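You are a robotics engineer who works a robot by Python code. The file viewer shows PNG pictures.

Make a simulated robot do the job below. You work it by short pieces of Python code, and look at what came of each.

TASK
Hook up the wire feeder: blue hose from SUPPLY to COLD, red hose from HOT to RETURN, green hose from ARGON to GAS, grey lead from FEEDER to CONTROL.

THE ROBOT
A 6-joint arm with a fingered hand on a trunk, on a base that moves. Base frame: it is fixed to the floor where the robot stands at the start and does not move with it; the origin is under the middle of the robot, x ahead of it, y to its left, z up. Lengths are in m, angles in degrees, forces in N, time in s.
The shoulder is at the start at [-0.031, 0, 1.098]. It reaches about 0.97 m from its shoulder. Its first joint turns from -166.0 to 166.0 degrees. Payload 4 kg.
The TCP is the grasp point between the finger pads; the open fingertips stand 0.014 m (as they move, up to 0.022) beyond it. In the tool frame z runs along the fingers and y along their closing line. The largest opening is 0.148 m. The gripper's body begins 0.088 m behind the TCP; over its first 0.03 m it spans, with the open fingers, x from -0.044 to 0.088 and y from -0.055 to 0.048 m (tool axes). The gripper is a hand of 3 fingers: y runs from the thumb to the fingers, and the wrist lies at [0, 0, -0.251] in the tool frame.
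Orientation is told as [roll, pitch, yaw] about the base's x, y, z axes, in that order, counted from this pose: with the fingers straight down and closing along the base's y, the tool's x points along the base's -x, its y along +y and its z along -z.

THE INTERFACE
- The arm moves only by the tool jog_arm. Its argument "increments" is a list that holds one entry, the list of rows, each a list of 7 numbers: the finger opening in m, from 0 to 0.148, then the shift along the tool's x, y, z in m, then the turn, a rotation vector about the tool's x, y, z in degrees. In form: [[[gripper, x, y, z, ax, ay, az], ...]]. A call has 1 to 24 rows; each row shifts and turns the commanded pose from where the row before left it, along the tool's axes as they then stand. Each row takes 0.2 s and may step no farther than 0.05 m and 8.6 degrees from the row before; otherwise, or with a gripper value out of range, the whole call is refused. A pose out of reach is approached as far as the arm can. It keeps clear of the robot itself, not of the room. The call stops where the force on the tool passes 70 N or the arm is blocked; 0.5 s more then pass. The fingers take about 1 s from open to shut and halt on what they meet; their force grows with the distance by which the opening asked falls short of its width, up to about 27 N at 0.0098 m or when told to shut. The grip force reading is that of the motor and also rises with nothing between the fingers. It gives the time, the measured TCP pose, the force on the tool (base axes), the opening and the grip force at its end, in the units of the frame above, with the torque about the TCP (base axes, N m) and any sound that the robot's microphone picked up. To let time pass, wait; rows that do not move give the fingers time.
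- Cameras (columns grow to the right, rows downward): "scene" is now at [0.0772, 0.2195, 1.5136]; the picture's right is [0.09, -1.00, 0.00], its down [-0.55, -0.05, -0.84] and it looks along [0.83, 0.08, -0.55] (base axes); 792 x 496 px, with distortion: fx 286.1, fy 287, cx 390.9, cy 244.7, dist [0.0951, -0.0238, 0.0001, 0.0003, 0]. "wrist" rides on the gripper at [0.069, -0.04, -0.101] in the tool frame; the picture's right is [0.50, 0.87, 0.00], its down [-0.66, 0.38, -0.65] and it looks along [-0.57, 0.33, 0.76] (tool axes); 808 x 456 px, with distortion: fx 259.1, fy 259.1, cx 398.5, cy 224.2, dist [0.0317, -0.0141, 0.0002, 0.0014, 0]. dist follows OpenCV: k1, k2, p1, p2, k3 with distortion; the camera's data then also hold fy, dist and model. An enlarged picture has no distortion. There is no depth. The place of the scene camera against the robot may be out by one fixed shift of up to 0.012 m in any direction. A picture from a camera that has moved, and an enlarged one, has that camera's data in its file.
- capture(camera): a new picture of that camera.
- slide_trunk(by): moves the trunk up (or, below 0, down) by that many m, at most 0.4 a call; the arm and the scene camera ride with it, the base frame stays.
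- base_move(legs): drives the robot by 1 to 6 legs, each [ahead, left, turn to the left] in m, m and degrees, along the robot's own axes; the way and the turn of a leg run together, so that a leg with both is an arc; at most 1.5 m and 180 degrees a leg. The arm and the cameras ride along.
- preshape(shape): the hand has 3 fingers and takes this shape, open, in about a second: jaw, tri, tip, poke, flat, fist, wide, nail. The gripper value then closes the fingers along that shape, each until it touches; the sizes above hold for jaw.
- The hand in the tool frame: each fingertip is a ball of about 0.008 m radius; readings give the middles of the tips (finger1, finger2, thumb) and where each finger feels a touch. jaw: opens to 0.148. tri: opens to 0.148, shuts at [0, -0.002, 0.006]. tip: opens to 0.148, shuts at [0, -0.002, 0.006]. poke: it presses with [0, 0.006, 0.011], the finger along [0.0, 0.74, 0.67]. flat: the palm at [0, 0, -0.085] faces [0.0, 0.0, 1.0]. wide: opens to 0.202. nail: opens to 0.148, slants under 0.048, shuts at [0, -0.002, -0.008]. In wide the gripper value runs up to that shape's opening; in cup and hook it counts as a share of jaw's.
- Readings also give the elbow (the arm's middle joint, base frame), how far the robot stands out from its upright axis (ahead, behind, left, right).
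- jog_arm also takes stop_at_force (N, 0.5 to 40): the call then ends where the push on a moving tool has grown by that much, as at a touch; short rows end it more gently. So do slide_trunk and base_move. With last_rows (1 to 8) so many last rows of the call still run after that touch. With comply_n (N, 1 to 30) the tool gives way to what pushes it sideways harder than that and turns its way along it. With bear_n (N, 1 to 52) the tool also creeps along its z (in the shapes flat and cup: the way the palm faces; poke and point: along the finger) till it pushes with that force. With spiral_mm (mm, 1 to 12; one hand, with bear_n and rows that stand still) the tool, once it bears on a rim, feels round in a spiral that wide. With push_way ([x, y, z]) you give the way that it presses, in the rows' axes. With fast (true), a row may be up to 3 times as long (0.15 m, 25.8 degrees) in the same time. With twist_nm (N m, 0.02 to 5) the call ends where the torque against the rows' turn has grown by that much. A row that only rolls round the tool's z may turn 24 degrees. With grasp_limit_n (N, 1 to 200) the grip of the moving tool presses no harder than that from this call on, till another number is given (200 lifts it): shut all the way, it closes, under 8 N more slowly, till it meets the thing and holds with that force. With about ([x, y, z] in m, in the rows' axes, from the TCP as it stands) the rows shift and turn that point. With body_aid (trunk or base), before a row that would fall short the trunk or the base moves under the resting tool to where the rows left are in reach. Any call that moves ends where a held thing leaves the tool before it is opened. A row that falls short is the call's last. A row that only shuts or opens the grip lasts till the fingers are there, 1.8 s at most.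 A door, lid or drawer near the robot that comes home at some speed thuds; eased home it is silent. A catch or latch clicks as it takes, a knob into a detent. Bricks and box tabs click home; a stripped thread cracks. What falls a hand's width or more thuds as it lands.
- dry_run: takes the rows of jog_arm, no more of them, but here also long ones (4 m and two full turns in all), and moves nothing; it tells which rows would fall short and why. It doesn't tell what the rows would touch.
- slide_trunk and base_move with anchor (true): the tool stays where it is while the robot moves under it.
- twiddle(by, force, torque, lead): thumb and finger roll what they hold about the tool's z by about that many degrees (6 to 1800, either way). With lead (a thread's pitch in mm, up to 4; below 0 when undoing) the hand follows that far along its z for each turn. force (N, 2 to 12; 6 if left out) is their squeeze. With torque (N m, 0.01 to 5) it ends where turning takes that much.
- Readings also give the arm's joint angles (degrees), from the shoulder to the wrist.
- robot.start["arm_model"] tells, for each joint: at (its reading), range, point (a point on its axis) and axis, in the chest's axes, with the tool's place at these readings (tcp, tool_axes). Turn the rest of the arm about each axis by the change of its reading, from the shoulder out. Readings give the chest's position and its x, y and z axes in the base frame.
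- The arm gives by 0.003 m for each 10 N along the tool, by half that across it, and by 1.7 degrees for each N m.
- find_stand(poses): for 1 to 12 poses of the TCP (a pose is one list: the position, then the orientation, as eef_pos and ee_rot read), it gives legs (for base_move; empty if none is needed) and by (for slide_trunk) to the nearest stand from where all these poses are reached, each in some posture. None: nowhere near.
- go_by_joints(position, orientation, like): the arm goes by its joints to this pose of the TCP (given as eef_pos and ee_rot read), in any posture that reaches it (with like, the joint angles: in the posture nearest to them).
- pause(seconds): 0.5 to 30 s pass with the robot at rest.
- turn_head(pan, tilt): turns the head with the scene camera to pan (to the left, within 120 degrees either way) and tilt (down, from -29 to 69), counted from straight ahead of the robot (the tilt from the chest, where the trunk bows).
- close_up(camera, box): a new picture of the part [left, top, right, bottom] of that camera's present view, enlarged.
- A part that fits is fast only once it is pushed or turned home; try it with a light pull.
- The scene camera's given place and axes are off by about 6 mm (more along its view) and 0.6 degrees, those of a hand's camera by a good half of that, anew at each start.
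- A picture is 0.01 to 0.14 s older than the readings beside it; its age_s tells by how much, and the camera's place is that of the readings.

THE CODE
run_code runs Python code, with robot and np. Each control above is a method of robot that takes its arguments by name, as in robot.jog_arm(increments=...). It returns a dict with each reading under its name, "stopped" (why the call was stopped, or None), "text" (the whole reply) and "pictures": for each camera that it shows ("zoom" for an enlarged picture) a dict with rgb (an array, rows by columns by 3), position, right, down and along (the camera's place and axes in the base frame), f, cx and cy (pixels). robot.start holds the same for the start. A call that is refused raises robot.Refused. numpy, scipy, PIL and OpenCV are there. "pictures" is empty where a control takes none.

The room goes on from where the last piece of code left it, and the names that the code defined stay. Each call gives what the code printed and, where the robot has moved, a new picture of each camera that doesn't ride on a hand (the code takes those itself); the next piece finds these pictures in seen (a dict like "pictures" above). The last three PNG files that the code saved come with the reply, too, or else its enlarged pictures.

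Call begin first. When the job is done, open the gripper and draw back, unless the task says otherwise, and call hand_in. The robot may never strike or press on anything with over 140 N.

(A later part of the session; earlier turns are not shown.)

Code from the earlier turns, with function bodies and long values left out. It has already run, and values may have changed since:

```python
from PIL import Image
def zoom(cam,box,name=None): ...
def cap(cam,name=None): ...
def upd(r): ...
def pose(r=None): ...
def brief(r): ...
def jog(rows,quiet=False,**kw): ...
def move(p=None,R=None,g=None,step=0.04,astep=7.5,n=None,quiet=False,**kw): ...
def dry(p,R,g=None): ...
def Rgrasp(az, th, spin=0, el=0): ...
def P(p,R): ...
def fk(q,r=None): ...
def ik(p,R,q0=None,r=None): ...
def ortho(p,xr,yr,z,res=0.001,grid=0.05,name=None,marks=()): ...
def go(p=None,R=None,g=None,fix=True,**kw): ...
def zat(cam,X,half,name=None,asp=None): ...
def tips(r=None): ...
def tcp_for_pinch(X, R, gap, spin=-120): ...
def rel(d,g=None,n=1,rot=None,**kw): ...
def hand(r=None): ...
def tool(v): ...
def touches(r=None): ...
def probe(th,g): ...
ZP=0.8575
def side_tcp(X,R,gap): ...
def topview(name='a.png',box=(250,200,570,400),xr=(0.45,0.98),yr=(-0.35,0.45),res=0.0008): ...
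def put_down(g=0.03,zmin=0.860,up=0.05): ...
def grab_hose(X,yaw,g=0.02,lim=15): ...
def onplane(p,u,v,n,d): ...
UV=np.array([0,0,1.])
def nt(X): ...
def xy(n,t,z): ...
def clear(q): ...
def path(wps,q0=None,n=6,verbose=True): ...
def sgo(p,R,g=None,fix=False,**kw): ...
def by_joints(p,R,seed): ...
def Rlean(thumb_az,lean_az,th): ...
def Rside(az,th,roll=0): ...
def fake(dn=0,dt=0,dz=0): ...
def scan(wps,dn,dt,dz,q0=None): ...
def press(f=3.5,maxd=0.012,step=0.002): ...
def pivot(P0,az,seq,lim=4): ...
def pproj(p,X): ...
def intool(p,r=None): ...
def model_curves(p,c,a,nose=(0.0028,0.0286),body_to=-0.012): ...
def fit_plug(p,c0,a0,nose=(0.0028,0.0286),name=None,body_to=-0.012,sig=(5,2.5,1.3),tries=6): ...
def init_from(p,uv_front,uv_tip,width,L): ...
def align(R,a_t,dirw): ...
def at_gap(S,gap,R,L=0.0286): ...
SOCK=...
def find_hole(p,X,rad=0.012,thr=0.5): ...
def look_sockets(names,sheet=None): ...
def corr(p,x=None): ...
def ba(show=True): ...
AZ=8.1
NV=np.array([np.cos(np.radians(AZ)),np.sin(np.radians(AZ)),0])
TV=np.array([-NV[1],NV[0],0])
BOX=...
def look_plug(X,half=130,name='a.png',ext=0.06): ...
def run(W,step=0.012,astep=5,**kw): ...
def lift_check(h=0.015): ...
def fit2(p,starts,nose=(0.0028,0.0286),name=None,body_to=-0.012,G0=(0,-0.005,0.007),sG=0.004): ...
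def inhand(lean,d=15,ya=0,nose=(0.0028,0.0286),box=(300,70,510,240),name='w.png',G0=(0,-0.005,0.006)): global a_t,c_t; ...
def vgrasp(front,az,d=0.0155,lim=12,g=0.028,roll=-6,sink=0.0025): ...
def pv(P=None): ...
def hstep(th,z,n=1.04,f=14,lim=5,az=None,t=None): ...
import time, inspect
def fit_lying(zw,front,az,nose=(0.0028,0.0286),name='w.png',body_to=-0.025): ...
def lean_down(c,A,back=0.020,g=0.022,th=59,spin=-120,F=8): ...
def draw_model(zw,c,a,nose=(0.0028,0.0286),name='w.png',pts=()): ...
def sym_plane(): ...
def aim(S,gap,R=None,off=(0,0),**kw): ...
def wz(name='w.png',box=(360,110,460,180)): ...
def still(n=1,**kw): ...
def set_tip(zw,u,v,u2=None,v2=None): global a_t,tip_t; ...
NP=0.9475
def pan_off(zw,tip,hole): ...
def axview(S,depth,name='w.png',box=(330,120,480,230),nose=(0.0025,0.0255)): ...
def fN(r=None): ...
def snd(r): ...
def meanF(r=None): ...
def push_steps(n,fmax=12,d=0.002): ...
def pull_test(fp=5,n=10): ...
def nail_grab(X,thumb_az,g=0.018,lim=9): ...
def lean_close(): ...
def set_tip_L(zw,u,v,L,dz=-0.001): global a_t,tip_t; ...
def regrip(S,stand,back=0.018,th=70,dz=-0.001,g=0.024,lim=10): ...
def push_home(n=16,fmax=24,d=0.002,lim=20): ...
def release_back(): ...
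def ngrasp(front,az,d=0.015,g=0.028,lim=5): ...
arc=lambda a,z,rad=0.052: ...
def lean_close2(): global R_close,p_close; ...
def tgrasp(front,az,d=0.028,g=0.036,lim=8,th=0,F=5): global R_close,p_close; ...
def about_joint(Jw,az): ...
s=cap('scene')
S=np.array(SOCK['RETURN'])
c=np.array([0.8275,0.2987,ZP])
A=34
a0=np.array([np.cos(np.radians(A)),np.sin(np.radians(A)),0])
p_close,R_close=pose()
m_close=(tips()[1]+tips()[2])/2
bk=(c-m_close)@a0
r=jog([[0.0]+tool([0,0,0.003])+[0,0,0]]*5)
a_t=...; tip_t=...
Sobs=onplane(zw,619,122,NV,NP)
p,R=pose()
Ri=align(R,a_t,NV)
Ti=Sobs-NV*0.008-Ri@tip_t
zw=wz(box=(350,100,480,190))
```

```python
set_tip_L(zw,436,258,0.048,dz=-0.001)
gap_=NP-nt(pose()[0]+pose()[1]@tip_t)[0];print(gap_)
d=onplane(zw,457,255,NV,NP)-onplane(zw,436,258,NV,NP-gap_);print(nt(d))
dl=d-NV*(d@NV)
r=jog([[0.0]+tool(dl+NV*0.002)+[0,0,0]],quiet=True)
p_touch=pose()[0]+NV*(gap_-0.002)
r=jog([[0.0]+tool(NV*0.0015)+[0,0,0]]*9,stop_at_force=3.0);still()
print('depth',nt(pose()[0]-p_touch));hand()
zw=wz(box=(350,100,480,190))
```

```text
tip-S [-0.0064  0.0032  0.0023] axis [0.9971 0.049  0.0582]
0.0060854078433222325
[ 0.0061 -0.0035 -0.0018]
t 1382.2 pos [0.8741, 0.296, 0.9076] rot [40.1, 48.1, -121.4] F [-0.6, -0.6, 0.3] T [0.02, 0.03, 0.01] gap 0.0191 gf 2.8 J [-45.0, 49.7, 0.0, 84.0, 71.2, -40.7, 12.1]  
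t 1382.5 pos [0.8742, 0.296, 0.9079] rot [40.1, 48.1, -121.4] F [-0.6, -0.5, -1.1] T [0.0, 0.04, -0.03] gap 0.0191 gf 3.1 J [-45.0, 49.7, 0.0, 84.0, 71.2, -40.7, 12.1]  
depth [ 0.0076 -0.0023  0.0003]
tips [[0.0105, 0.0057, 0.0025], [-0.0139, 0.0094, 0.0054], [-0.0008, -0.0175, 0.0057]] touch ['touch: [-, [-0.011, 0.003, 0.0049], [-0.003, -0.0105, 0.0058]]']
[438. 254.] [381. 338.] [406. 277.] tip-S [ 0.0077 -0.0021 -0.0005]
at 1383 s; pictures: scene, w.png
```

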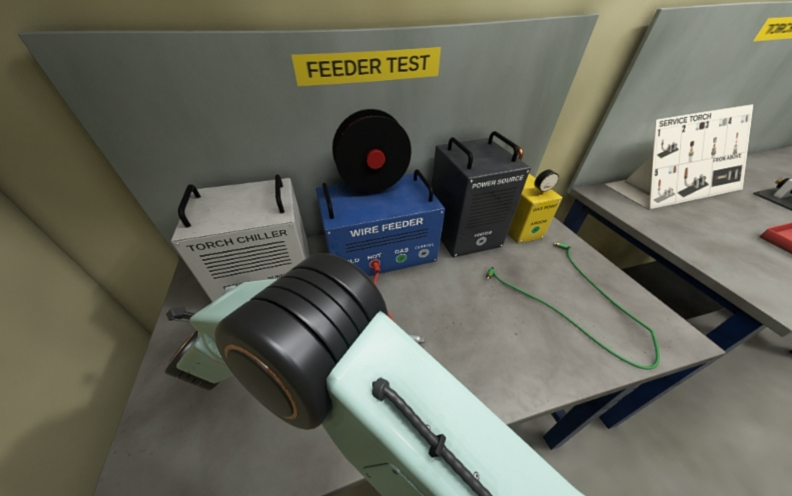

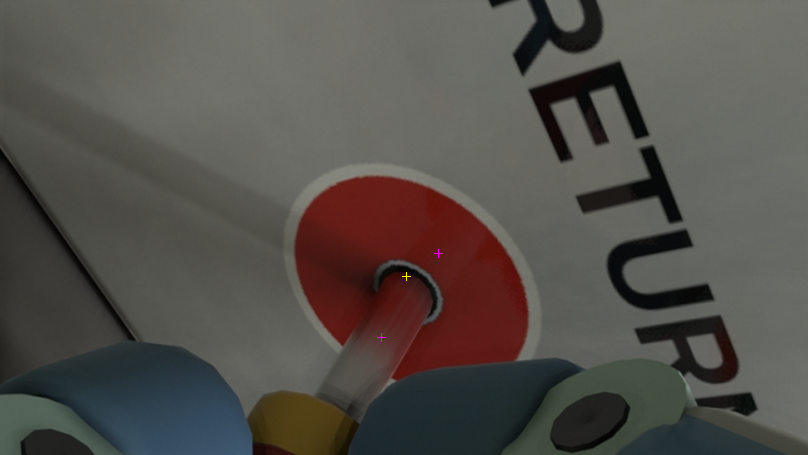

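```python
m,nrm,T=sym_plane();print('low mid - S',nt(m)-nt(Sobs))
o=nt(Sobs)-nt(m)
jog([[0.0]+tool(TV*o[1]*0.8+UV*(o[2]+0.001)*0.8)+[0,0,0]],quiet=True,grasp_limit_n=7)
r=push_steps(7,fmax=5.5,d=0.0025);hand()
m,nrm,T=sym_plane();print('low mid - S',nt(m)-nt(Sobs),'top',nt(T[0])-nt(Sobs))
zw=corr(zoom('wrist',(330,120,480,230),'w.png'))
```

```text
low mid - S [-0.0398 -0.005  -0.0026]
depth [0.0115 0.002  0.0022] F [-1.4 -0.3  0.4] gap 0.019 3.1 None []
depth [0.0128 0.003  0.0016] F [-2.1 -0.1  0.4] gap 0.0186 3.6 None []
depth [0.0151 0.0033 0.0009] F [-4.4 -0.5  0.9] gap 0.017 7.4 None []
depth [0.0199 0.0029 0.0033] F [-5.4 -0.1  0.4] gap 0.017 6.7 None []
depth [0.0208 0.0036 0.0038] F [-5.1 -0.9  0. ] gap 0.017 6.9 None []
depth [0.0228 0.0042 0.0031] F [-5.2 -0.1  0.9] gap 0.0167 6.6 None []
depth [0.0251 0.0026 0.0041] F [-4.9  0.9  1.1] gap 0.0168 7.3 None []
tips [[0.0059, 0.0028, 0.0011], [-0.0119, 0.0087, 0.0049], [0.0003, -0.0144, 0.0055]] touch ['touch: [-, [-0.0107, 0.0035, 0.0067], [-0.0038, -0.01, 0.0042]]']
low mid - S [-0.0217 -0.0003  0.0031] top [-0.0186  0.0007  0.0163]
at 1390 s; pictures: scene, w.png
```

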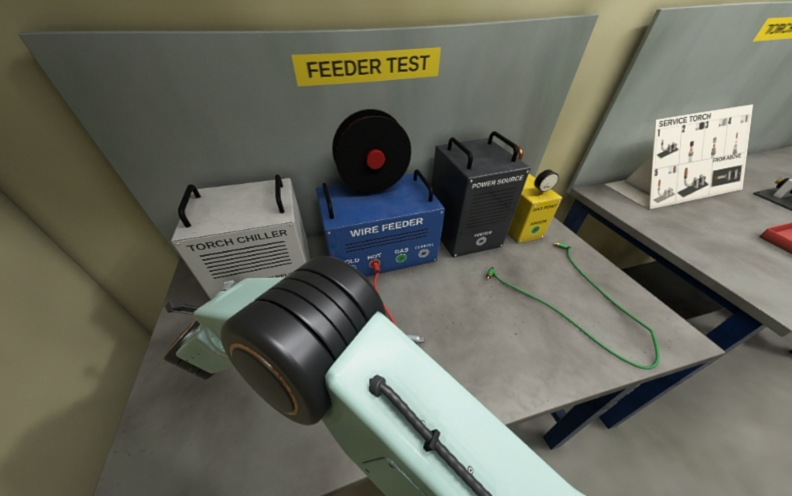

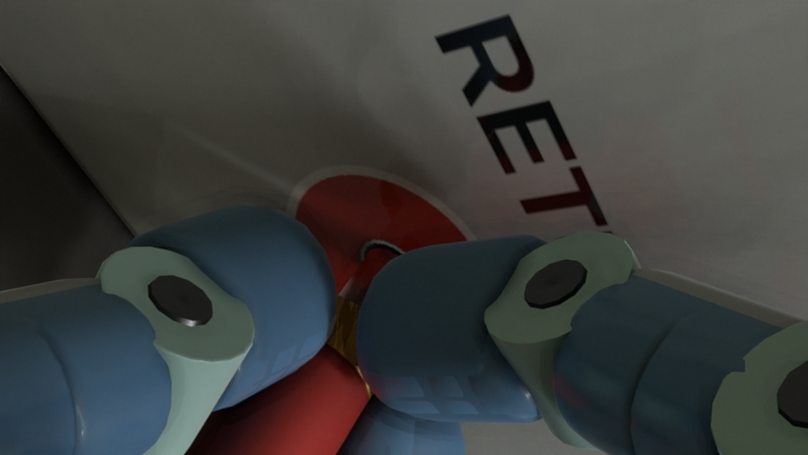

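```python
r=jog([[0.028]+tool(-NV*0.002)+[0,0,0]]+[[0.028,0,0,0,0,0,0]]*2);hand()
r=rel(-NV*0.012-UV*0.002,0.028,n=3)
zw=corr(zoom('wrist',(330,120,480,230)))
cc,aa,f=fit_plug(zw,S-NV*0.016,NV,(0.0025,0.012),'w.png',-0.028);print(nt(cc)-nt(S),nt(aa),f)
```

```text
t 1391.3 pos [0.8917, 0.3027, 0.9104] rot [40.1, 48.2, -121.5] F [0.4, 0.0, 0.1] T [0.03, -0.01, 0.0] gap 0.0278 gf 0.0 J [-44.0, 51.1, 0.0, 80.1, 73.2, -39.2, 8.6]  
tips [[0.0106, 0.0062, 0.0023], [-0.0174, 0.0112, 0.0051], [0.0, -0.0203, 0.0046]] touch []
t 1392.4 pos [0.8803, 0.3021, 0.9082] rot [40.1, 48.2, -121.5] F [0.2, 0.2, 0.4] T [-0.01, 0.01, 0.01] gap 0.0278 gf 0.0 J [-44.9, 50.4, 0.0, 82.3, 72.2, -40.3, 10.7]  
[-0.0154  0.0015  0.0018] [0.999  0.0266 0.0368] -0.809273460409349
at 1392 s; pictures: scene, w.png
```

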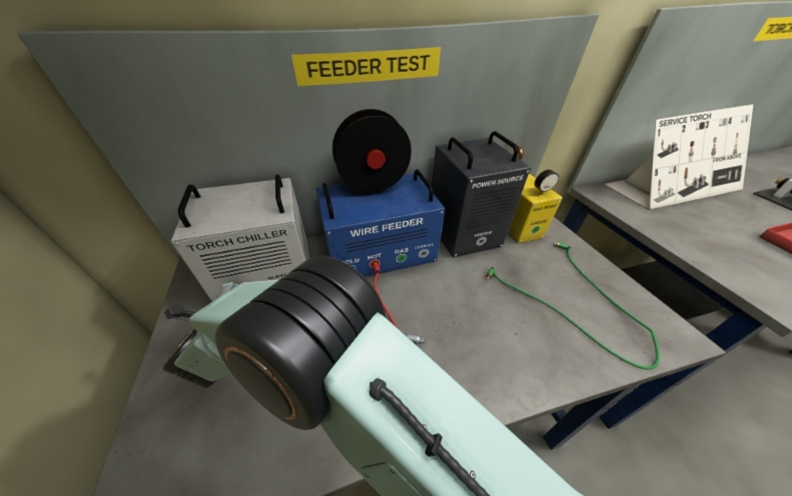

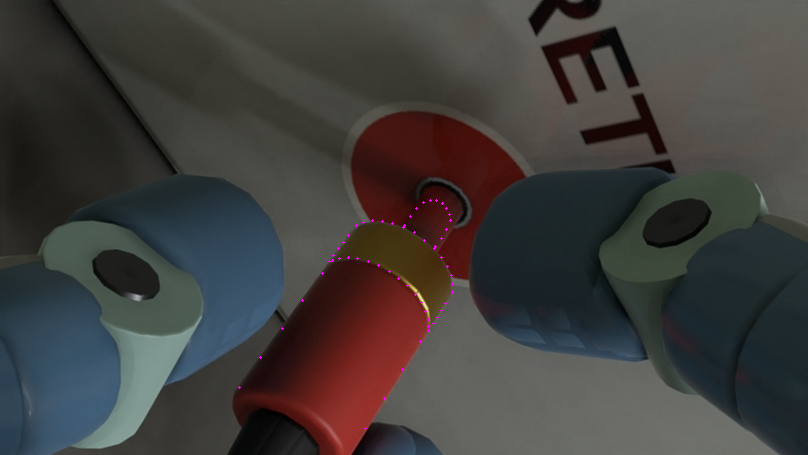

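```python
Sobs=onplane(zw,443,204,NV,NP);print(nt(Sobs)-nt(S))
regrip(Sobs,0.0145,dz=-0.001,g=0.028)
p_touch=pose()[0]-NV*0.0155
print(push_home(n=16));hand()
zw=corr(zoom('wrist',(330,120,480,230),'w.png'))
```

```text
[-0.0003  0.0002  0.0001]
t 1394.1 pos [0.8751, 0.3029, 0.9004] rot [54.1, 54.2, -112.4] F [0.3, -0.6, -0.6] T [-0.02, -0.02, 0.0] gap 0.0278 gf 0.0 J [-46.7, 55.3, 0.0, 82.8, 61.3, -52.9, 22.8]  
t 1395.0 pos [0.8743, 0.3027, 0.9019] rot [53.9, 54.7, -112.6] F [1.8, -0.9, -1.0] T [0.0, -0.02, 0.0] gap 0.0278 gf 0.1 J [-46.8, 55.1, 0.0, 83.2, 60.9, -53.0, 23.6]  
t 1397.0 pos [0.8745, 0.3025, 0.902] rot [54.0, 54.7, -112.5] F [-0.3, -0.2, 0.5] T [-0.02, -0.02, -0.03] gap 0.011 gf 10.0 J [-46.8, 55.1, 0.0, 83.2, 60.9, -53.1, 23.7]  
tips [[0.0116, 0.0071, 0.0053], [-0.0123, 0.0085, 0.0059], [-0.0011, -0.0115, 0.0065]] touch ['touch: [[0.0065, 0.0047, 0.007], [-0.0096, 0.0043, 0.0051], [-0.0003, -0.0059, 0.0051]]']
F [-0.2 -0.2  0.3]
[array([-0.0295,  0.0007,  0.0134]), array([-0.0357, -0.0124, -0.0057]), array([-0.0353,  0.0105, -0.0061])]
depth [ 0.0158 -0.0001 -0.0002] F [-1.6  0.5  0.8] gap 0.011  
depth [ 0.0167 -0.0001  0.0005] F [-4.8  0.3  1.8] gap 0.011  
depth [ 0.0179 -0.0006  0.0001] F [-7.4  1.9  2.5] gap 0.0109  
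depth [0.0181 0.0003 0.0005] F [-8.4  1.1  1. ] gap 0.0109  
depth [0.0193 0.0003 0.0006] F [-11.5   0.4   0.6] gap 0.0109  
depth [0.0231 0.0005 0.0018] F [-10.9   0.2   0.9] gap 0.0109  
depth [ 0.0241  0.001  -0.0001] F [-10.8  -0.   -0.1] gap 0.0109  
depth [0.0263 0.0022 0.0005] F [-10.3  -0.6   0.6] gap 0.0109  
depth [0.0275 0.001  0.0008] F [-10.   -0.2   1.4] gap 0.0109  
depth [0.0291 0.0025 0.001 ] F [-11.3  -1.2   0.2] gap 0.0104  ['heard: snap']
depth [0.0292 0.0014 0.0013] F [-12.9  -0.2  -1.4] gap 0.0104  
depth [0.0294 0.0014 0.0013] F [-16.4  -0.2   0.7] gap 0.0104  
True
tips [[0.0107, 0.0069, 0.0041], [-0.0141, 0.0056, 0.0065], [0.0, -0.0115, 0.007]] touch ['touch: [[0.0063, 0.0051, 0.0068], [-0.0101, 0.004, 0.005], [-0.0015, -0.0061, 0.0042]]']
at 1409 s; pictures: scene, w.png
```

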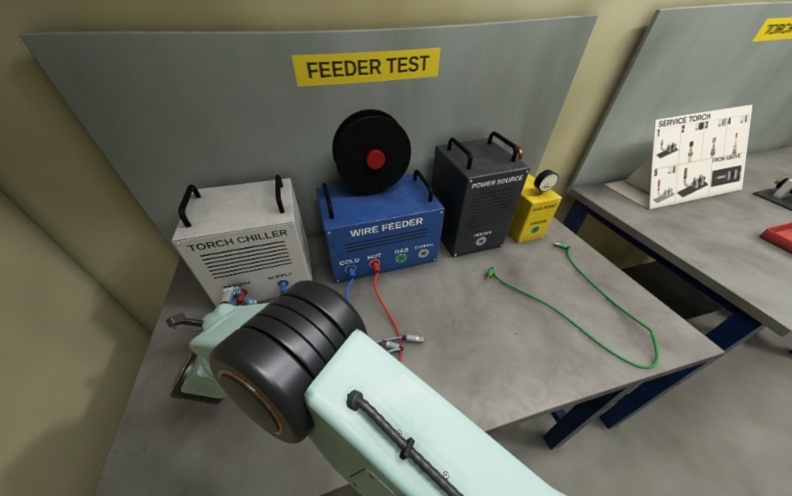

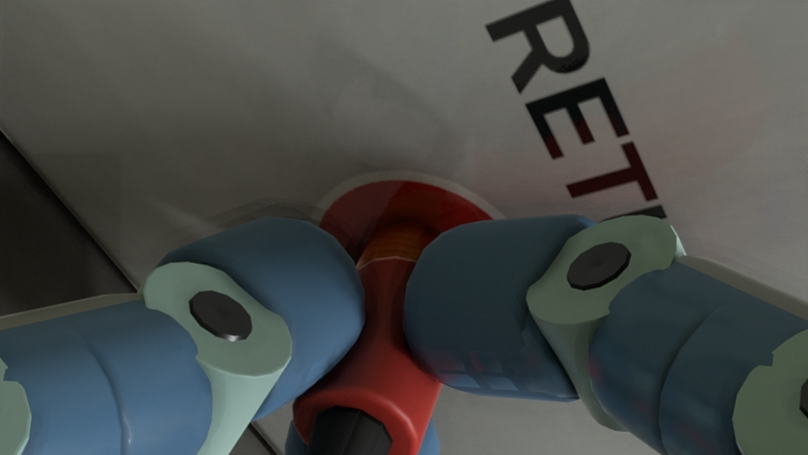

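```python
r=pull_test(3.5)
release_back()
r=rel(-NV*0.03+UV*0.03-TV*0.04,0.1,n=4);snd(r)
zw=corr(zat('wrist',S,90,'w1.png'))
run([(xy(0.78,0.0,1.02),Rgrasp(20,60,-120)),(xy(0.72,-0.42,1.03),Rgrasp(20,55,-120))],step=0.035,astep=7)
s=cap('scene');ortho(s,(0.45,1.05),(-0.45,0.45),ZP,0.0009,0.05,'a.png');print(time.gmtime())
```

```text
depth [0.0294 0.0011 0.0012] F [-14.4   1.7   0.6] gap 0.0104 None []
depth [0.0293 0.001  0.0012] F [-11.6   2.   -0.8] gap 0.0104 None []
depth [0.0291 0.001  0.0011] F [-8.2  1.8  0.8] gap 0.0103 None []
depth [0.029  0.001  0.0011] F [-5.7  0.8 -0.6] gap 0.0103 None []
depth [0.0301 0.0003 0.0007] F [-4.5  2.6 -0.4] gap 0.0101 None []
depth [0.0298 0.0002 0.0004] F [-1.3  2.3  0.3] gap 0.01 None []
depth [0.0291 0.0001 0.0011] F [ 2.2  3.9 -0.9] gap 0.0099 None []
depth [0.029  0.0003 0.0009] F [3.3 2.2 0. ] gap 0.0098 None []
depth [ 0.0287 -0.0002  0.001 ] F [7.6 2.4 1. ] gap 0.0095 None []
t 1423.0 pos [0.8478, 0.2982, 0.9464] rot [54.0, 54.4, -112.3] F [0.1, 0.1, 0.7] T [-0.03, 0.0, -0.01] gap 0.0335 gf 0.0 J [-49.0, 48.0, 0.0, 90.0, 63.2, -54.1, 22.2]  
t 1424.4 pos [0.828, 0.256, 0.9766] rot [54.1, 54.3, -112.4] F [0.0, 0.1, 0.4] T [-0.01, 0.02, -0.01] gap 0.0984 gf 0.0 J [-48.7, 39.7, 0.0, 101.8, 60.8, -55.5, 26.0]  
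[ 0.772 -0.314  1.03 ] [ 42.   7. 136. -79. -48.  99.] err 0.000 min|J6| 35 clear 0.184 LIMIT
Traceback (most recent call last):
  File "code217", line 5, in <module>
    run([(xy(0.78,0.0,1.02),Rgrasp(20,60,-120)),(xy(0.72,-0.42,1.03),Rgrasp(20,55,-120))],step=0.035,astep=7)
    ~~~^^^^^^^^^^^^^^^^^^^^^^^^^^^^^^^^^^^^^^^^^^^^^^^^^^^^^^^^^^^^^^^^^^^^^^^^^^^^^^^^^^^^^^^^^^^^^^^^^^^^^^
  File "code88", line 3, in run
    if not path(W,verbose=False): raise RuntimeError('path not ok')
                                  ^^^^^^^^^^^^^^^^^^^^^^^^^^^^^^^^^
RuntimeError: path not ok
at 1424 s; pictures: scene, w1.png
```

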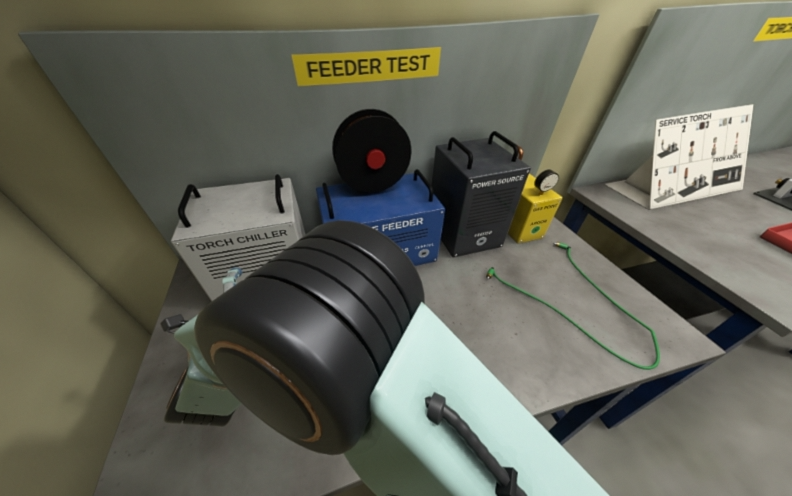

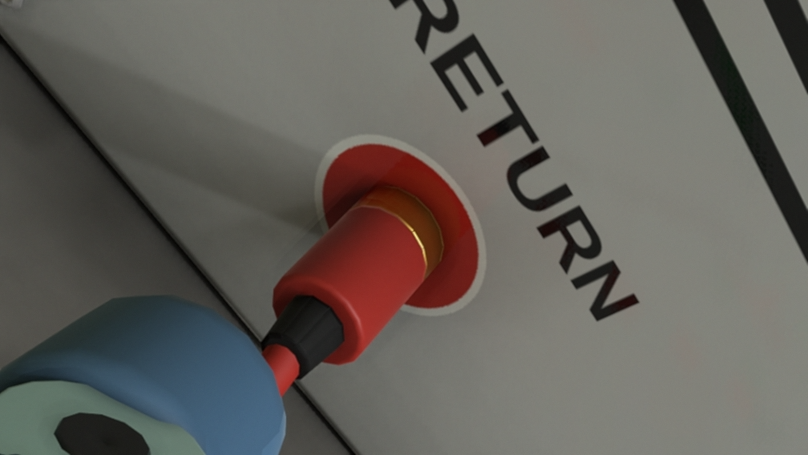

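```python
jog([[0.04,0,0,0,0,0,0]]*2,quiet=True)
run([(xy(0.82,0.0,1.02),Rgrasp(15,58,-120)),(xy(0.82,-0.25,1.02),Rgrasp(10,56,-120)),(xy(0.80,-0.45,1.03),Rgrasp(8,55,-120))],step=0.035,astep=7)
s=cap('scene'); ortho(s,(0.45,1.05),(-0.45,0.45),ZP,0.0009,0.05,'a.png')
cap('wrist','w.png');print(BOX)
```

```text
t 1431.3 pos [0.8581, -0.3352, 1.0315] rot [35.5, 44.9, -126.6] F [0.2, -0.3, -0.5] T [-0.05, 0.01, -0.02] gap 0.0393 gf 0.0 J [32.9, 11.7, 0.0, 126.1, -63.6, -34.4, 101.8]  
[((0.947, 0.02, 0.8), (1.3, 0.27, 1.13)), ((0.947, -0.38, 0.8), (1.3, -0.055, 1.09)), ((0.947, -0.66, 0.8), (1.3, -0.42, 1.24)), ((0.947, -0.85, 0.8), (1.3, -0.66, 1.12)), ((1.02, -0.33, 0.8), (1.3, -0.12, 1.3)), ((-1, 0.46, 0), (2, 1, 3)), ((0.48, -0.95, 0.7), (1.3, 0.37, 0.8495))]
at 1431 s; pictures: scene, a.png, w.png
```

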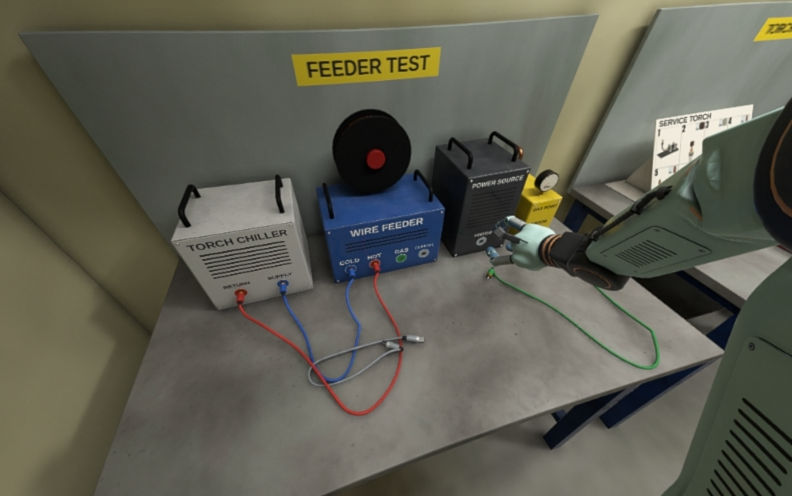

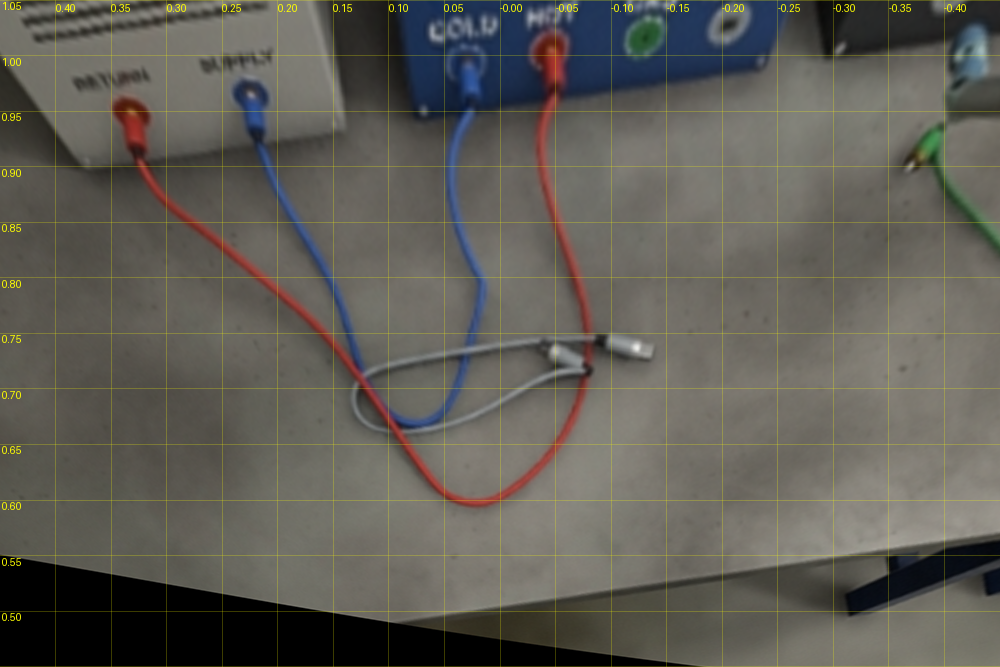

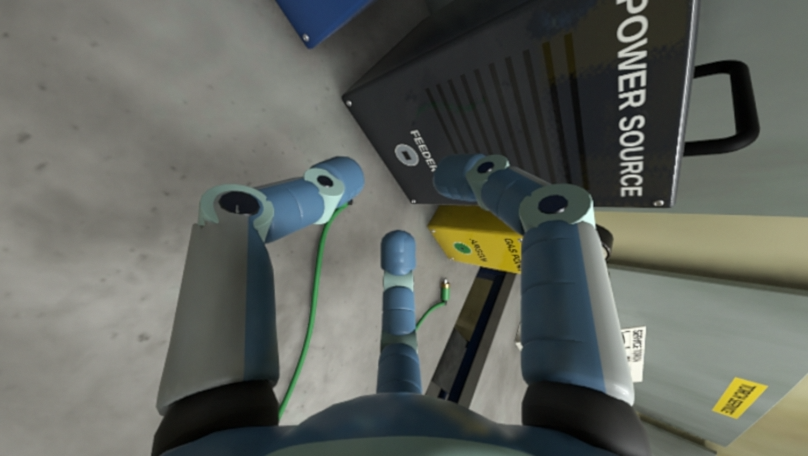

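```python
r=robot.turn_head(pan=-50,tilt=58);upd(r)
sgo(xy(0.82,-0.20,1.02),Rgrasp(10,56,-120),0.04)
s=cap('scene','s.png')
for u,v in [(548,445)]: pass
ortho(s,(-0.1,1.1),(-1.2,0.1),0.0,0.0015,0.1,'a.png');
```

```text
t 1434.4 pos [0.8389, -0.0827, 1.0205] rot [36.4, 46.0, -124.3] F [-0.1, -0.2, 0.7] T [0.04, 0.01, -0.04] gap 0.0393 gf 0.0 J [-7.5, 7.3, 0.0, 135.3, 8.5, -27.6, 54.0]
at 1434 s; pictures: scene, s.png, a.png
```

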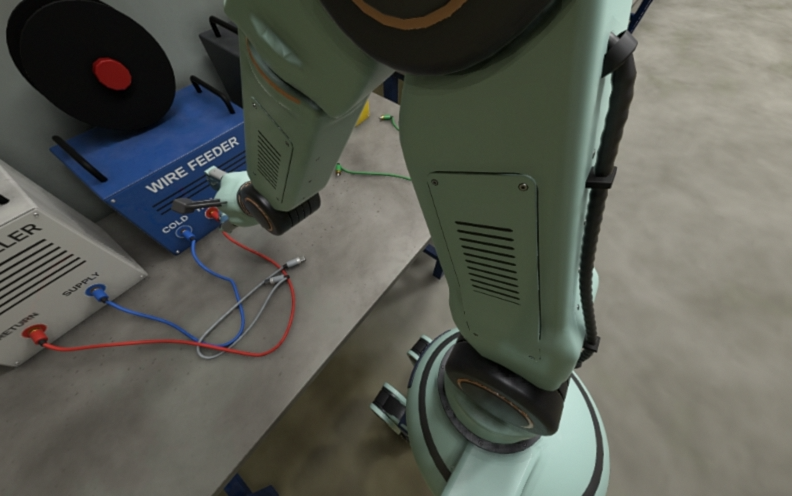

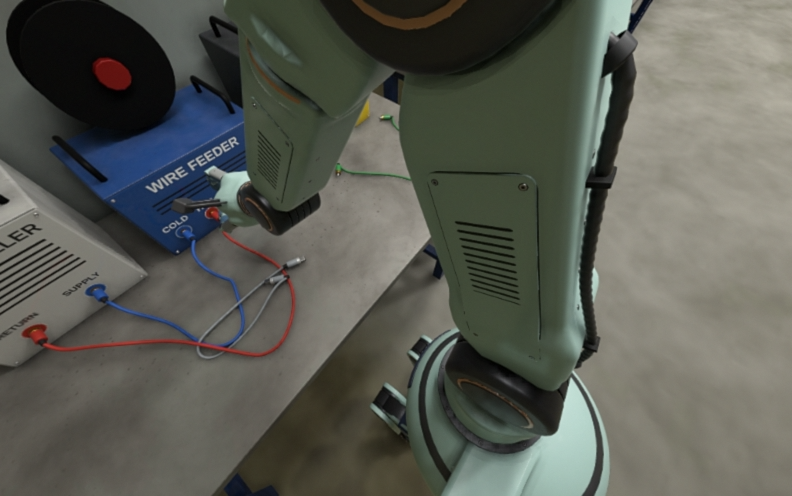

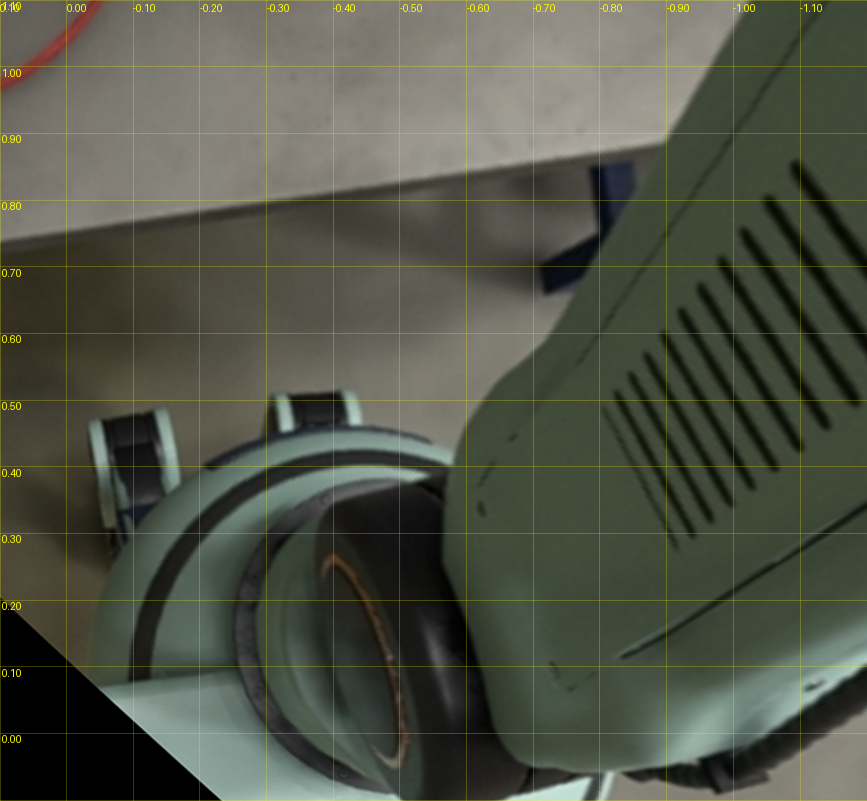

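```python
r=robot.base_move(legs=[[0.005,-0.30,0]]);upd(r);brief(r);print(r['robot x, y, heading'],nt(np.array(r['chest position'])))
r=robot.turn_head(pan=-15,tilt=42);upd(r)
still()
w=corr(cap('wrist','w.png'))
```

```text
t 1437.5 pos [0.8788, -0.3827, 1.0225] rot [36.3, 46.2, -124.1] F [0.3, -0.5, 0.1] T [0.01, 0.0, 0.01] gap 0.0393 gf 0.0 J [-7.3, 7.3, 0.0, 135.3, 7.6, -27.6, 54.7]  
[0.3744, -0.4982, 6.7] [ 0.24   -0.545   1.1025]
t 1439.2 pos [0.8756, -0.3821, 1.0225] rot [36.2, 46.1, -124.0] F [0.1, 0.8, 0.3] T [0.01, 0.01, -0.02] gap 0.0393 gf 0.1 J [-7.3, 7.3, 0.0, 135.3, 7.7, -27.6, 54.6]
at 1439 s; pictures: scene, w.png
```

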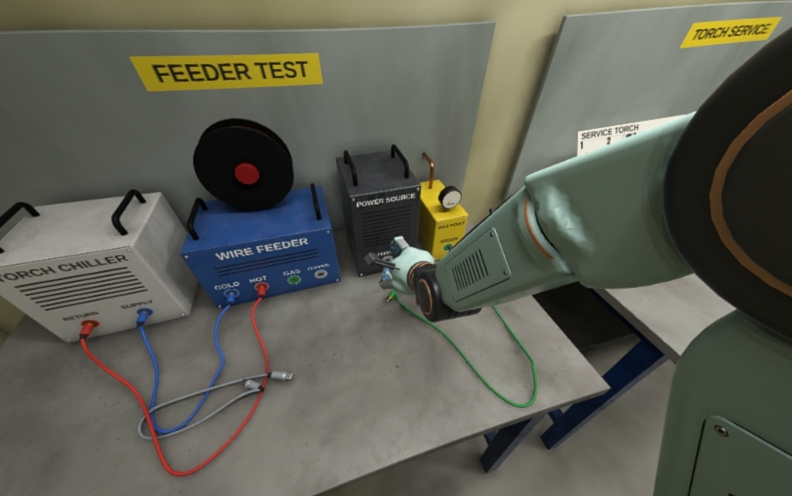

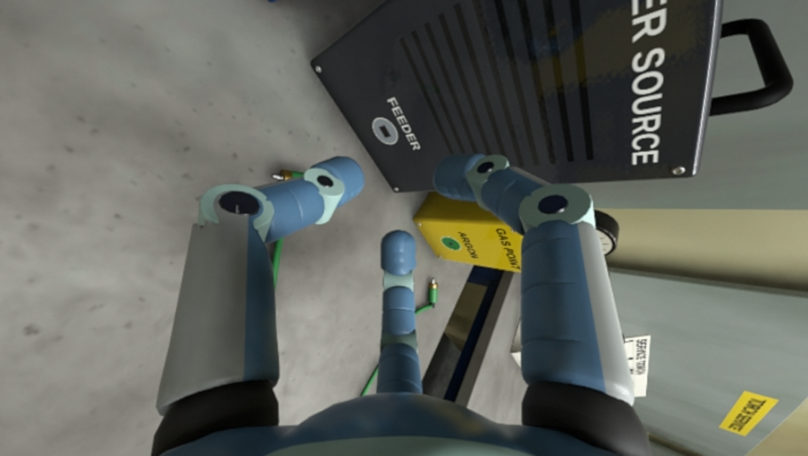

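```python
Fe=onplane(w,385,131,NV,NP);Ar=onplane(w,451,244,NV,NP);print(nt(Fe),nt(Ar))
VW={'FEEDER':[],'ARGON':[]}
def view_sock(name,X,hand_nt,az=AZ,th=62):
    sgo(xy(*hand_nt),Rgrasp(az,th,-120),0.06);still(2,quiet=True)
    z=corr(zat('wrist',X,45));VW[name].append(z);return z
ims=[]
tF,tA=nt(Fe)[1],nt(Ar)[1]
for nm,X,h in [('FEEDER',Fe,(0.85,tF+0.03,0.905)),('FEEDER',Fe,(0.85,tF-0.09,0.93)),('ARGON',Ar,(0.85,tA+0.05,0.905)),('ARGON',Ar,(0.85,tA-0.08,0.93))]:
    ims.append(view_sock(nm,X,h)['rgb'])
Image.fromarray(np.vstack([np.hstack(ims[:2]),np.hstack(ims[2:])])).save('a.png');print([i.shape for i in ims])
```

```text
[ 0.9475 -0.5148  0.8994] [ 0.9475 -0.7064  0.8992]
t 1440.5 pos [0.912, -0.3607, 0.902] rot [43.3, 49.9, -120.7] F [0.2, 0.0, -0.2] T [0.0, 0.02, 0.02] gap 0.0587 gf 0.1 J [-10.1, 32.5, 0.0, 130.1, 10.1, -53.9, 56.7]  
t 1442.2 pos [0.9252, -0.4783, 0.9313] rot [43.2, 50.0, -121.1] F [0.3, -0.4, -0.6] T [-0.02, 0.0, 0.0] gap 0.0587 gf 0.0 J [7.9, 27.3, 0.0, 131.7, -11.2, -50.3, 64.2]  
t 1443.5 pos [0.9326, -0.5299, 0.9035] rot [43.2, 50.0, -121.2] F [0.5, -0.6, -0.4] T [-0.02, -0.04, -0.03] gap 0.0587 gf 0.0 J [15.6, 32.8, 0.0, 128.5, -19.9, -53.2, 66.6]  
t 1445.3 pos [0.9514, -0.6569, 0.9325] rot [43.5, 49.6, -120.8] F [-1.0, -0.3, -0.5] T [0.02, 0.01, 0.03] gap 0.0587 gf 0.1 J [32.2, 32.8, 0.0, 118.6, -43.9, -48.2, 80.1]  
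[(455, 808, 3), (455, 808, 3), (455, 808, 3), (455, 808, 3)]
at 1446 s; pictures: scene, a.png
```

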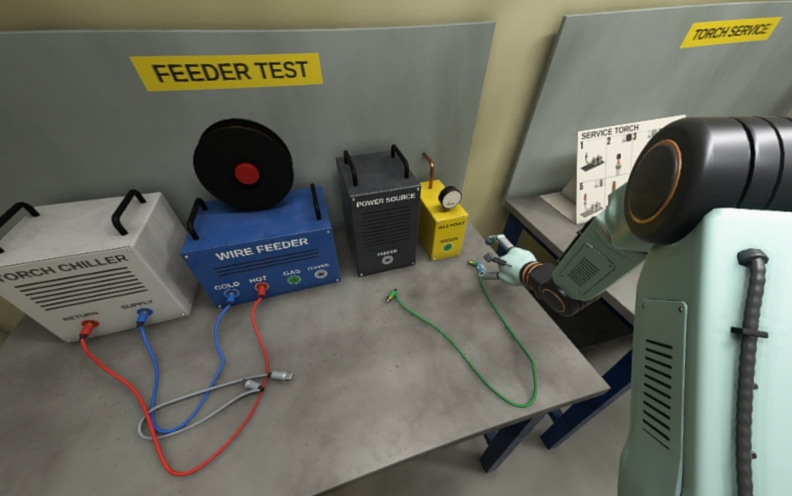

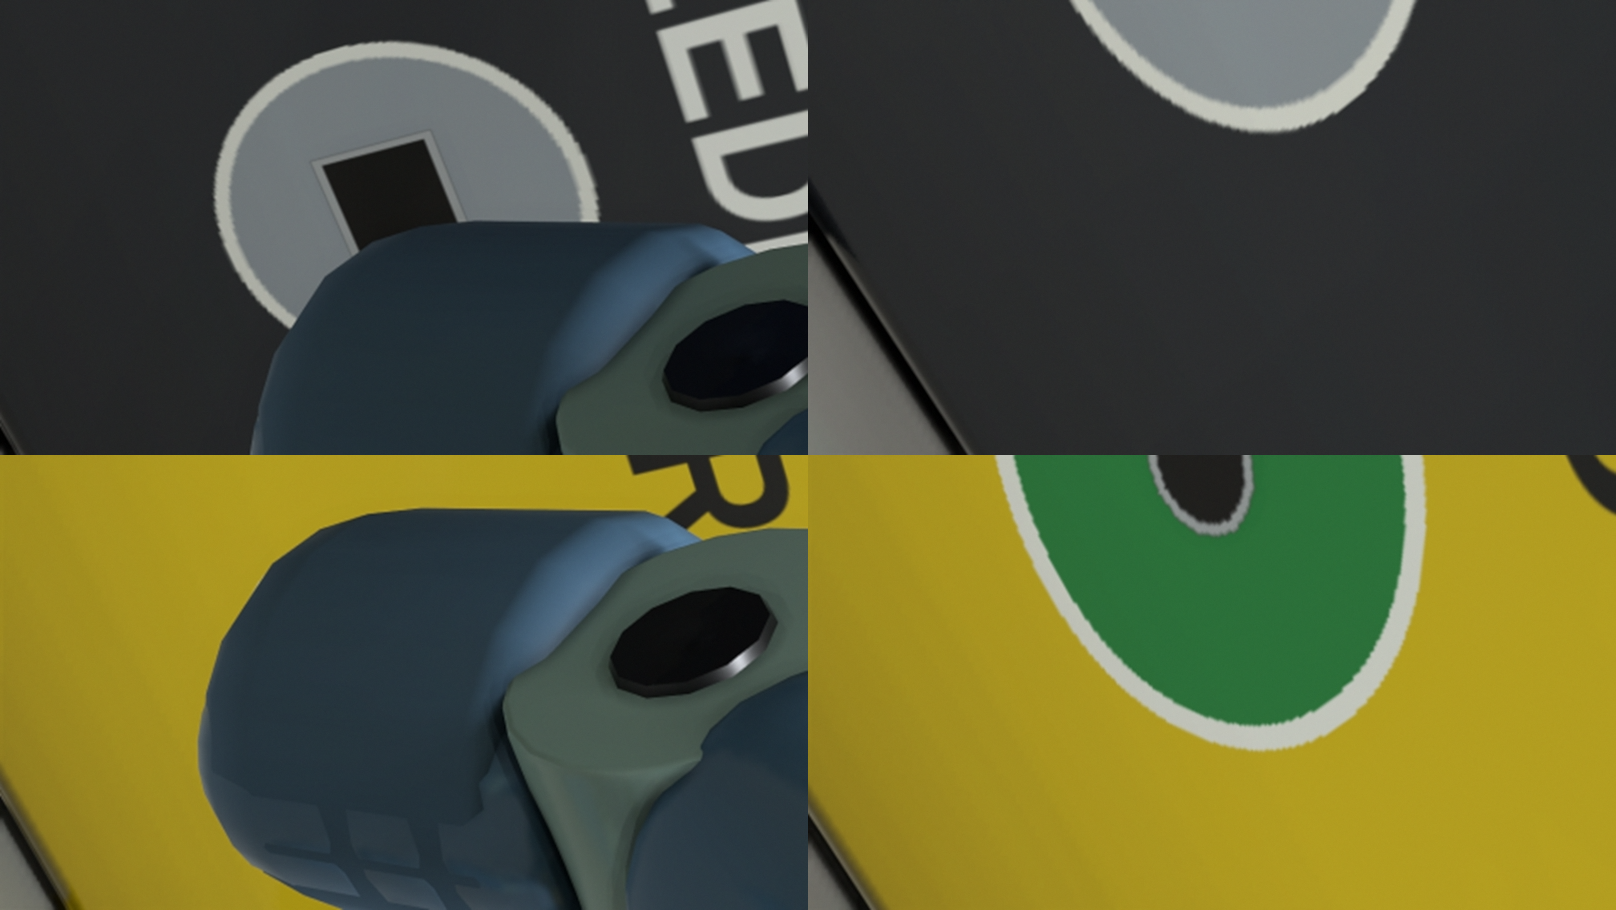

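```python
SOCK['FEEDER']=Fe;SOCK['ARGON']=Ar
sgo(xy(0.82,-0.74,0.93),Rgrasp(20,56,-120),0.08);still(2,quiet=True)
w=corr(cap('wrist','w.png'))
ortho(w,(0.85,1.07),(-0.75,-0.50),ZP,0.0003,0.02,'a.png');
```

```text
t 1446.6 pos [0.9208, -0.6166, 0.9291] rot [36.7, 46.1, -114.5] F [0.3, 0.8, 0.6] T [-0.02, -0.02, 0.01] gap 0.079 gf 0.0 J [33.0, 29.6, 0.0, 120.4, -61.4, -46.3, 86.9]
at 1447 s; pictures: scene, w.png, a.png
```

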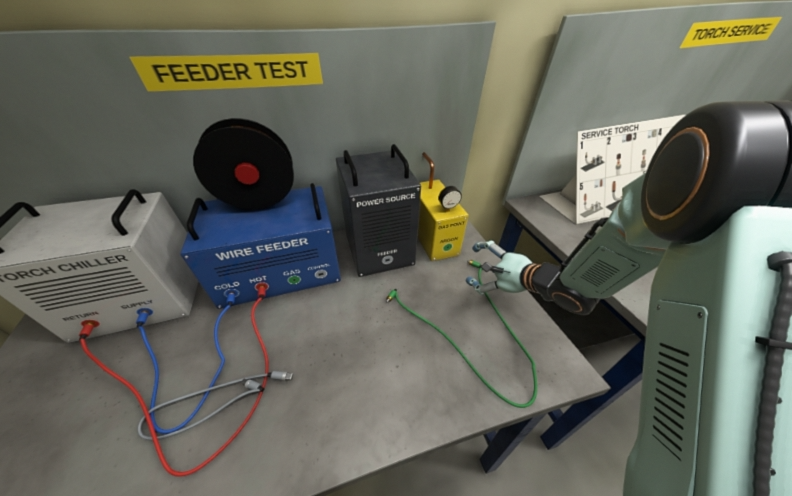

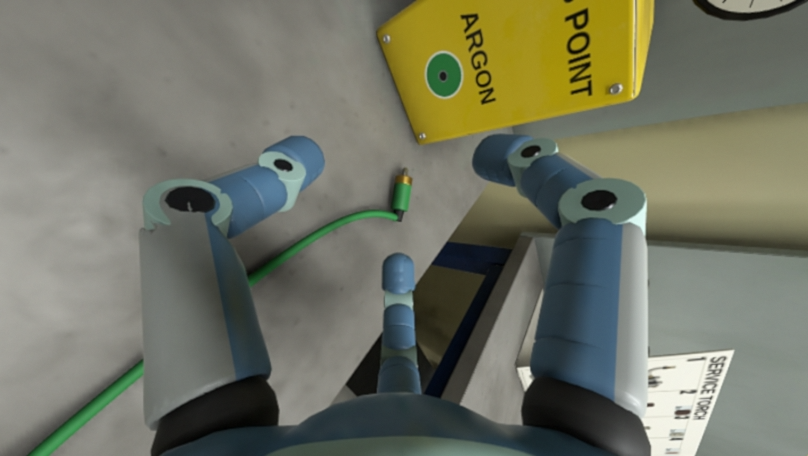

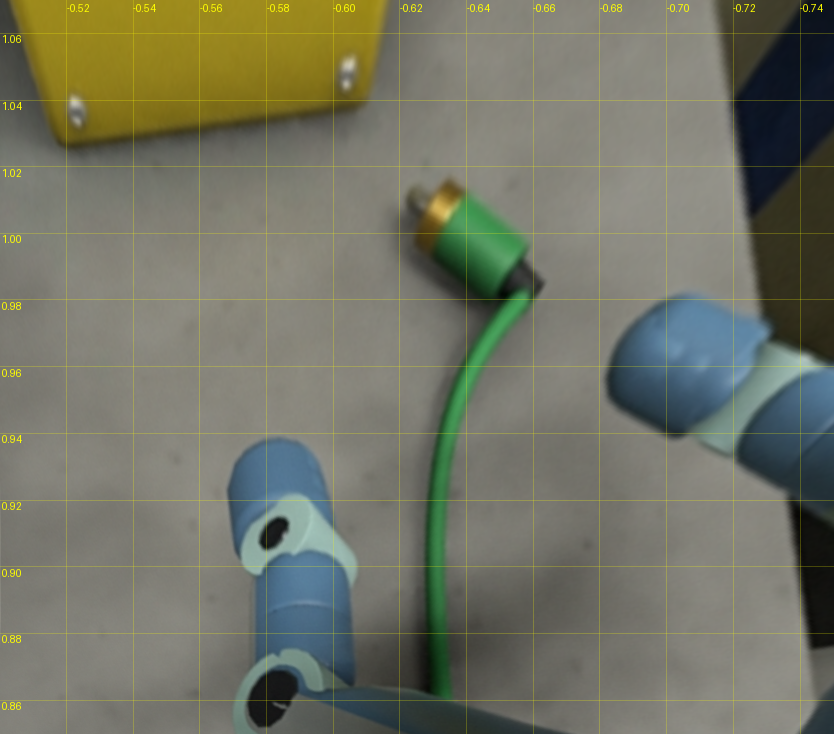

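```python
S=np.array(SOCK['ARGON'])
R=Rgrasp(50,55,-120);T=tcp_for_pinch([0.995,-0.643,0.8585],R,0.022)
R2=Rgrasp(35,55,-120);T2=tcp_for_pinch([0.83,-0.455,0.8585],R2,0.022)
Ri=Rgrasp(AZ,58,-120);Ti=tcp_for_pinch(S-NV*0.03,Ri,0.014)
W=[(T+[-0.01,-0.01,0.04],R),(T,R),(T2,R2),(Ti,Ri)]
print(path(W))
sgo(*W[0],0.06,fix=True);still(2)
zw=look_plug([1.0,-0.638],half=90,ext=0.045)
```

```text
[ 0.985 -0.653  0.91 ] [  38.   49.   81. -106.  -63.  111.] err 0.000 min|J6| 48 clear 0.078 
[ 0.995 -0.643  0.87 ] [  36.   53.   79. -104.  -61.  108.] err 0.000 min|J6| 61 clear 0.038 
[ 0.83  -0.455  0.87 ] [ 19.  32. 137. -49. -55.  65.] err 0.000 min|J6| 53 clear 0.038 
[ 1.007 -0.57   0.909] [ 19.  36. 112. -32. -37.  78.] err 0.000 min|J6| 37 clear 0.044 
True
t 1449.0 pos [0.9865, -0.6533, 0.909] rot [36.0, 45.1, -84.6] F [-0.1, 0.4, -0.6] T [0.01, -0.02, 0.01] gap 0.0588 gf 0.1 J [38.1, 48.7, 0.0, 81.0, -105.5, -63.4, 110.1]  
t 1449.5 pos [0.9864, -0.6534, 0.9089] rot [36.1, 45.3, -84.6] F [-0.1, -0.2, -0.5] T [-0.01, -0.03, -0.02] gap 0.0588 gf 0.1 J [38.1, 48.7, 0.0, 81.0, -105.4, -63.3, 110.0]
at 1450 s; pictures: scene, w.png, a.png
```

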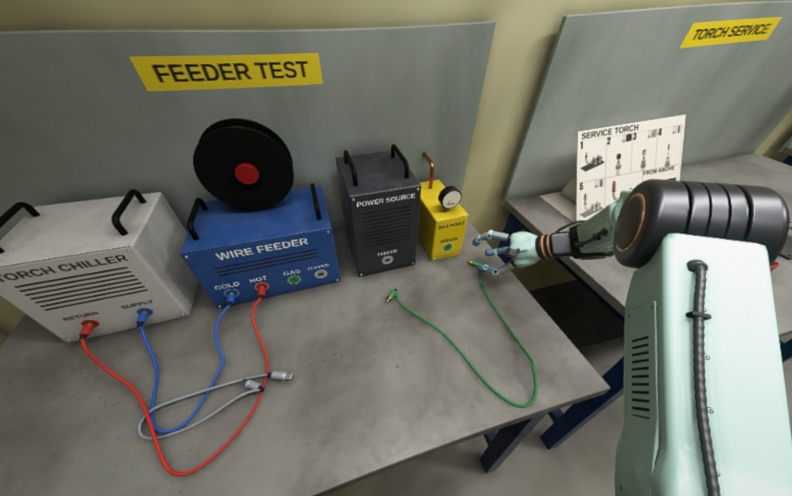

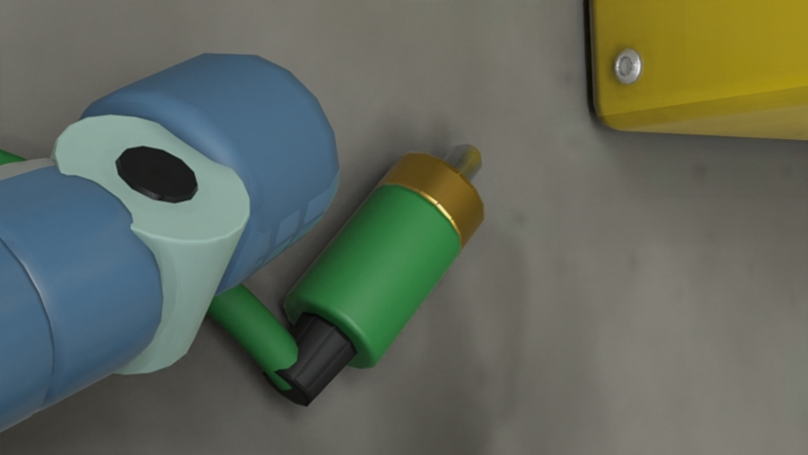

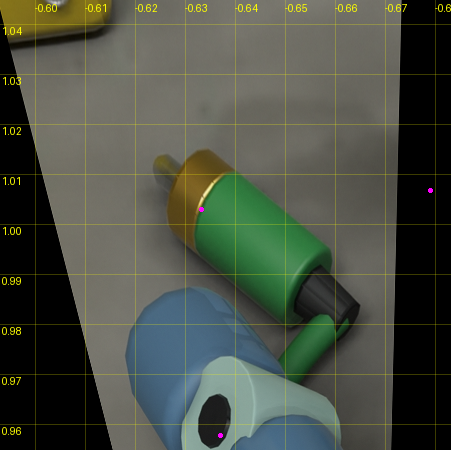

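```python
NG=(0.002,0.009)
c,A=fit_lying(zw,(1.006,-0.632),51,nose=NG)
```

```text
front [ 1.0064 -0.6315  0.8575] az 50.5 fit -0.93
at 1450 s; pictures: w.png
```

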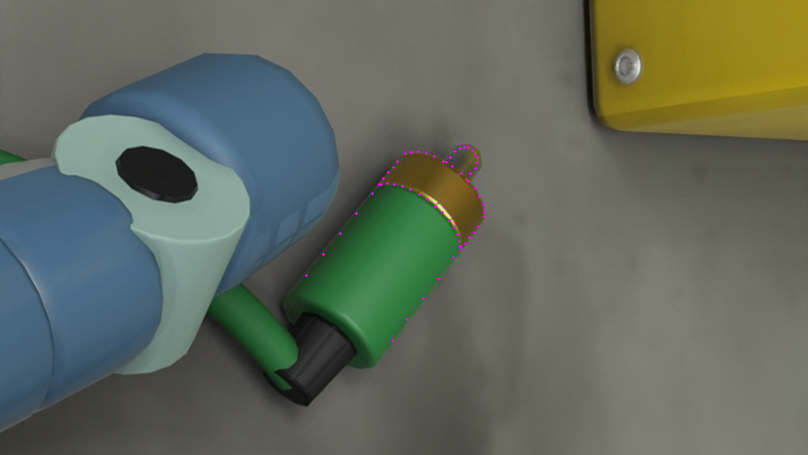

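```python
a0=np.array([np.cos(np.radians(A)),np.sin(np.radians(A)),0])
lean_down(c,A,back=0.0205,th=56.5,F=8)
zoom('wrist',(300,70,510,240),'w1.png')
r=jog([[0.011]+tool([0,0,-0.0006])+[0,0,0]]*3+[[0.011,0,0,0,0,0,0]]*3,grasp_limit_n=8);hand();print(tips())
zw=zoom('wrist',(300,70,510,240),'w.png')
```

```text
t 1450.9 pos [0.9927, -0.6466, 0.8902] rot [36.5, 46.5, -83.5] F [0.7, 0.1, 0.4] T [0.0, -0.02, 0.0] gap 0.0205 gf 0.0 J [37.3, 52.0, 0.0, 78.2, -104.6, -64.1, 109.6]  
t 1453.3 pos [0.9949, -0.6475, 0.8704] rot [37.2, 46.3, -83.5] F [0.9, -0.8, 1.8] T [-0.01, 0.04, 0.01] gap 0.0224 gf 0.1 J [37.1, 54.2, 0.0, 78.0, -102.9, -63.2, 107.2] STOP: stopped in row 9: the force on the tool changed by as much as was asked; the commanded pose now lies on the row's line, as far along as the tool got
t 1457.4 pos [0.9953, -0.6493, 0.8696] rot [37.1, 46.4, -83.5] F [-1.7, 1.6, 8.1] T [0.08, 0.11, -0.03] gap 0.0221 gf 0.1 J [37.1, 54.6, 0.0, 77.2, -103.0, -63.5, 107.7]  
tips [[0.0166, 0.0103, 0.007], [-0.0158, 0.0089, 0.0064], [-0.001, -0.0191, 0.0058]] touch ['touch: [-, -, [-0.0047, -0.02, 0.0153]]']
[[ 1.0064 -0.637   0.8821]
 [ 1.0074 -0.6591  0.8583]
 [ 0.9824 -0.6397  0.8577]]
t 1460.6 pos [0.9941, -0.6483, 0.8674] rot [37.3, 46.4, -83.4] F [-1.0, 0.3, 7.1] T [0.03, 0.08, 0.0] gap 0.0127 gf 4.1 J [37.2, 54.7, 0.0, 77.5, -102.9, -63.4, 107.2]  
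tips [[0.0108, 0.0059, 0.006], [-0.0134, 0.0099, 0.0065], [-0.0004, -0.0138, 0.0062]] touch ['touch: [[0.0071, 0.0059, 0.0111], [-0.012, 0.006, 0.0073], [-0.0036, -0.0107, 0.0095]]']
[[ 1.0014 -0.6391  0.8744]
 [ 1.007  -0.6567  0.8583]
 [ 0.9859 -0.6398  0.8579]]
at 1461 s; pictures: scene, w1.png, w.png
```

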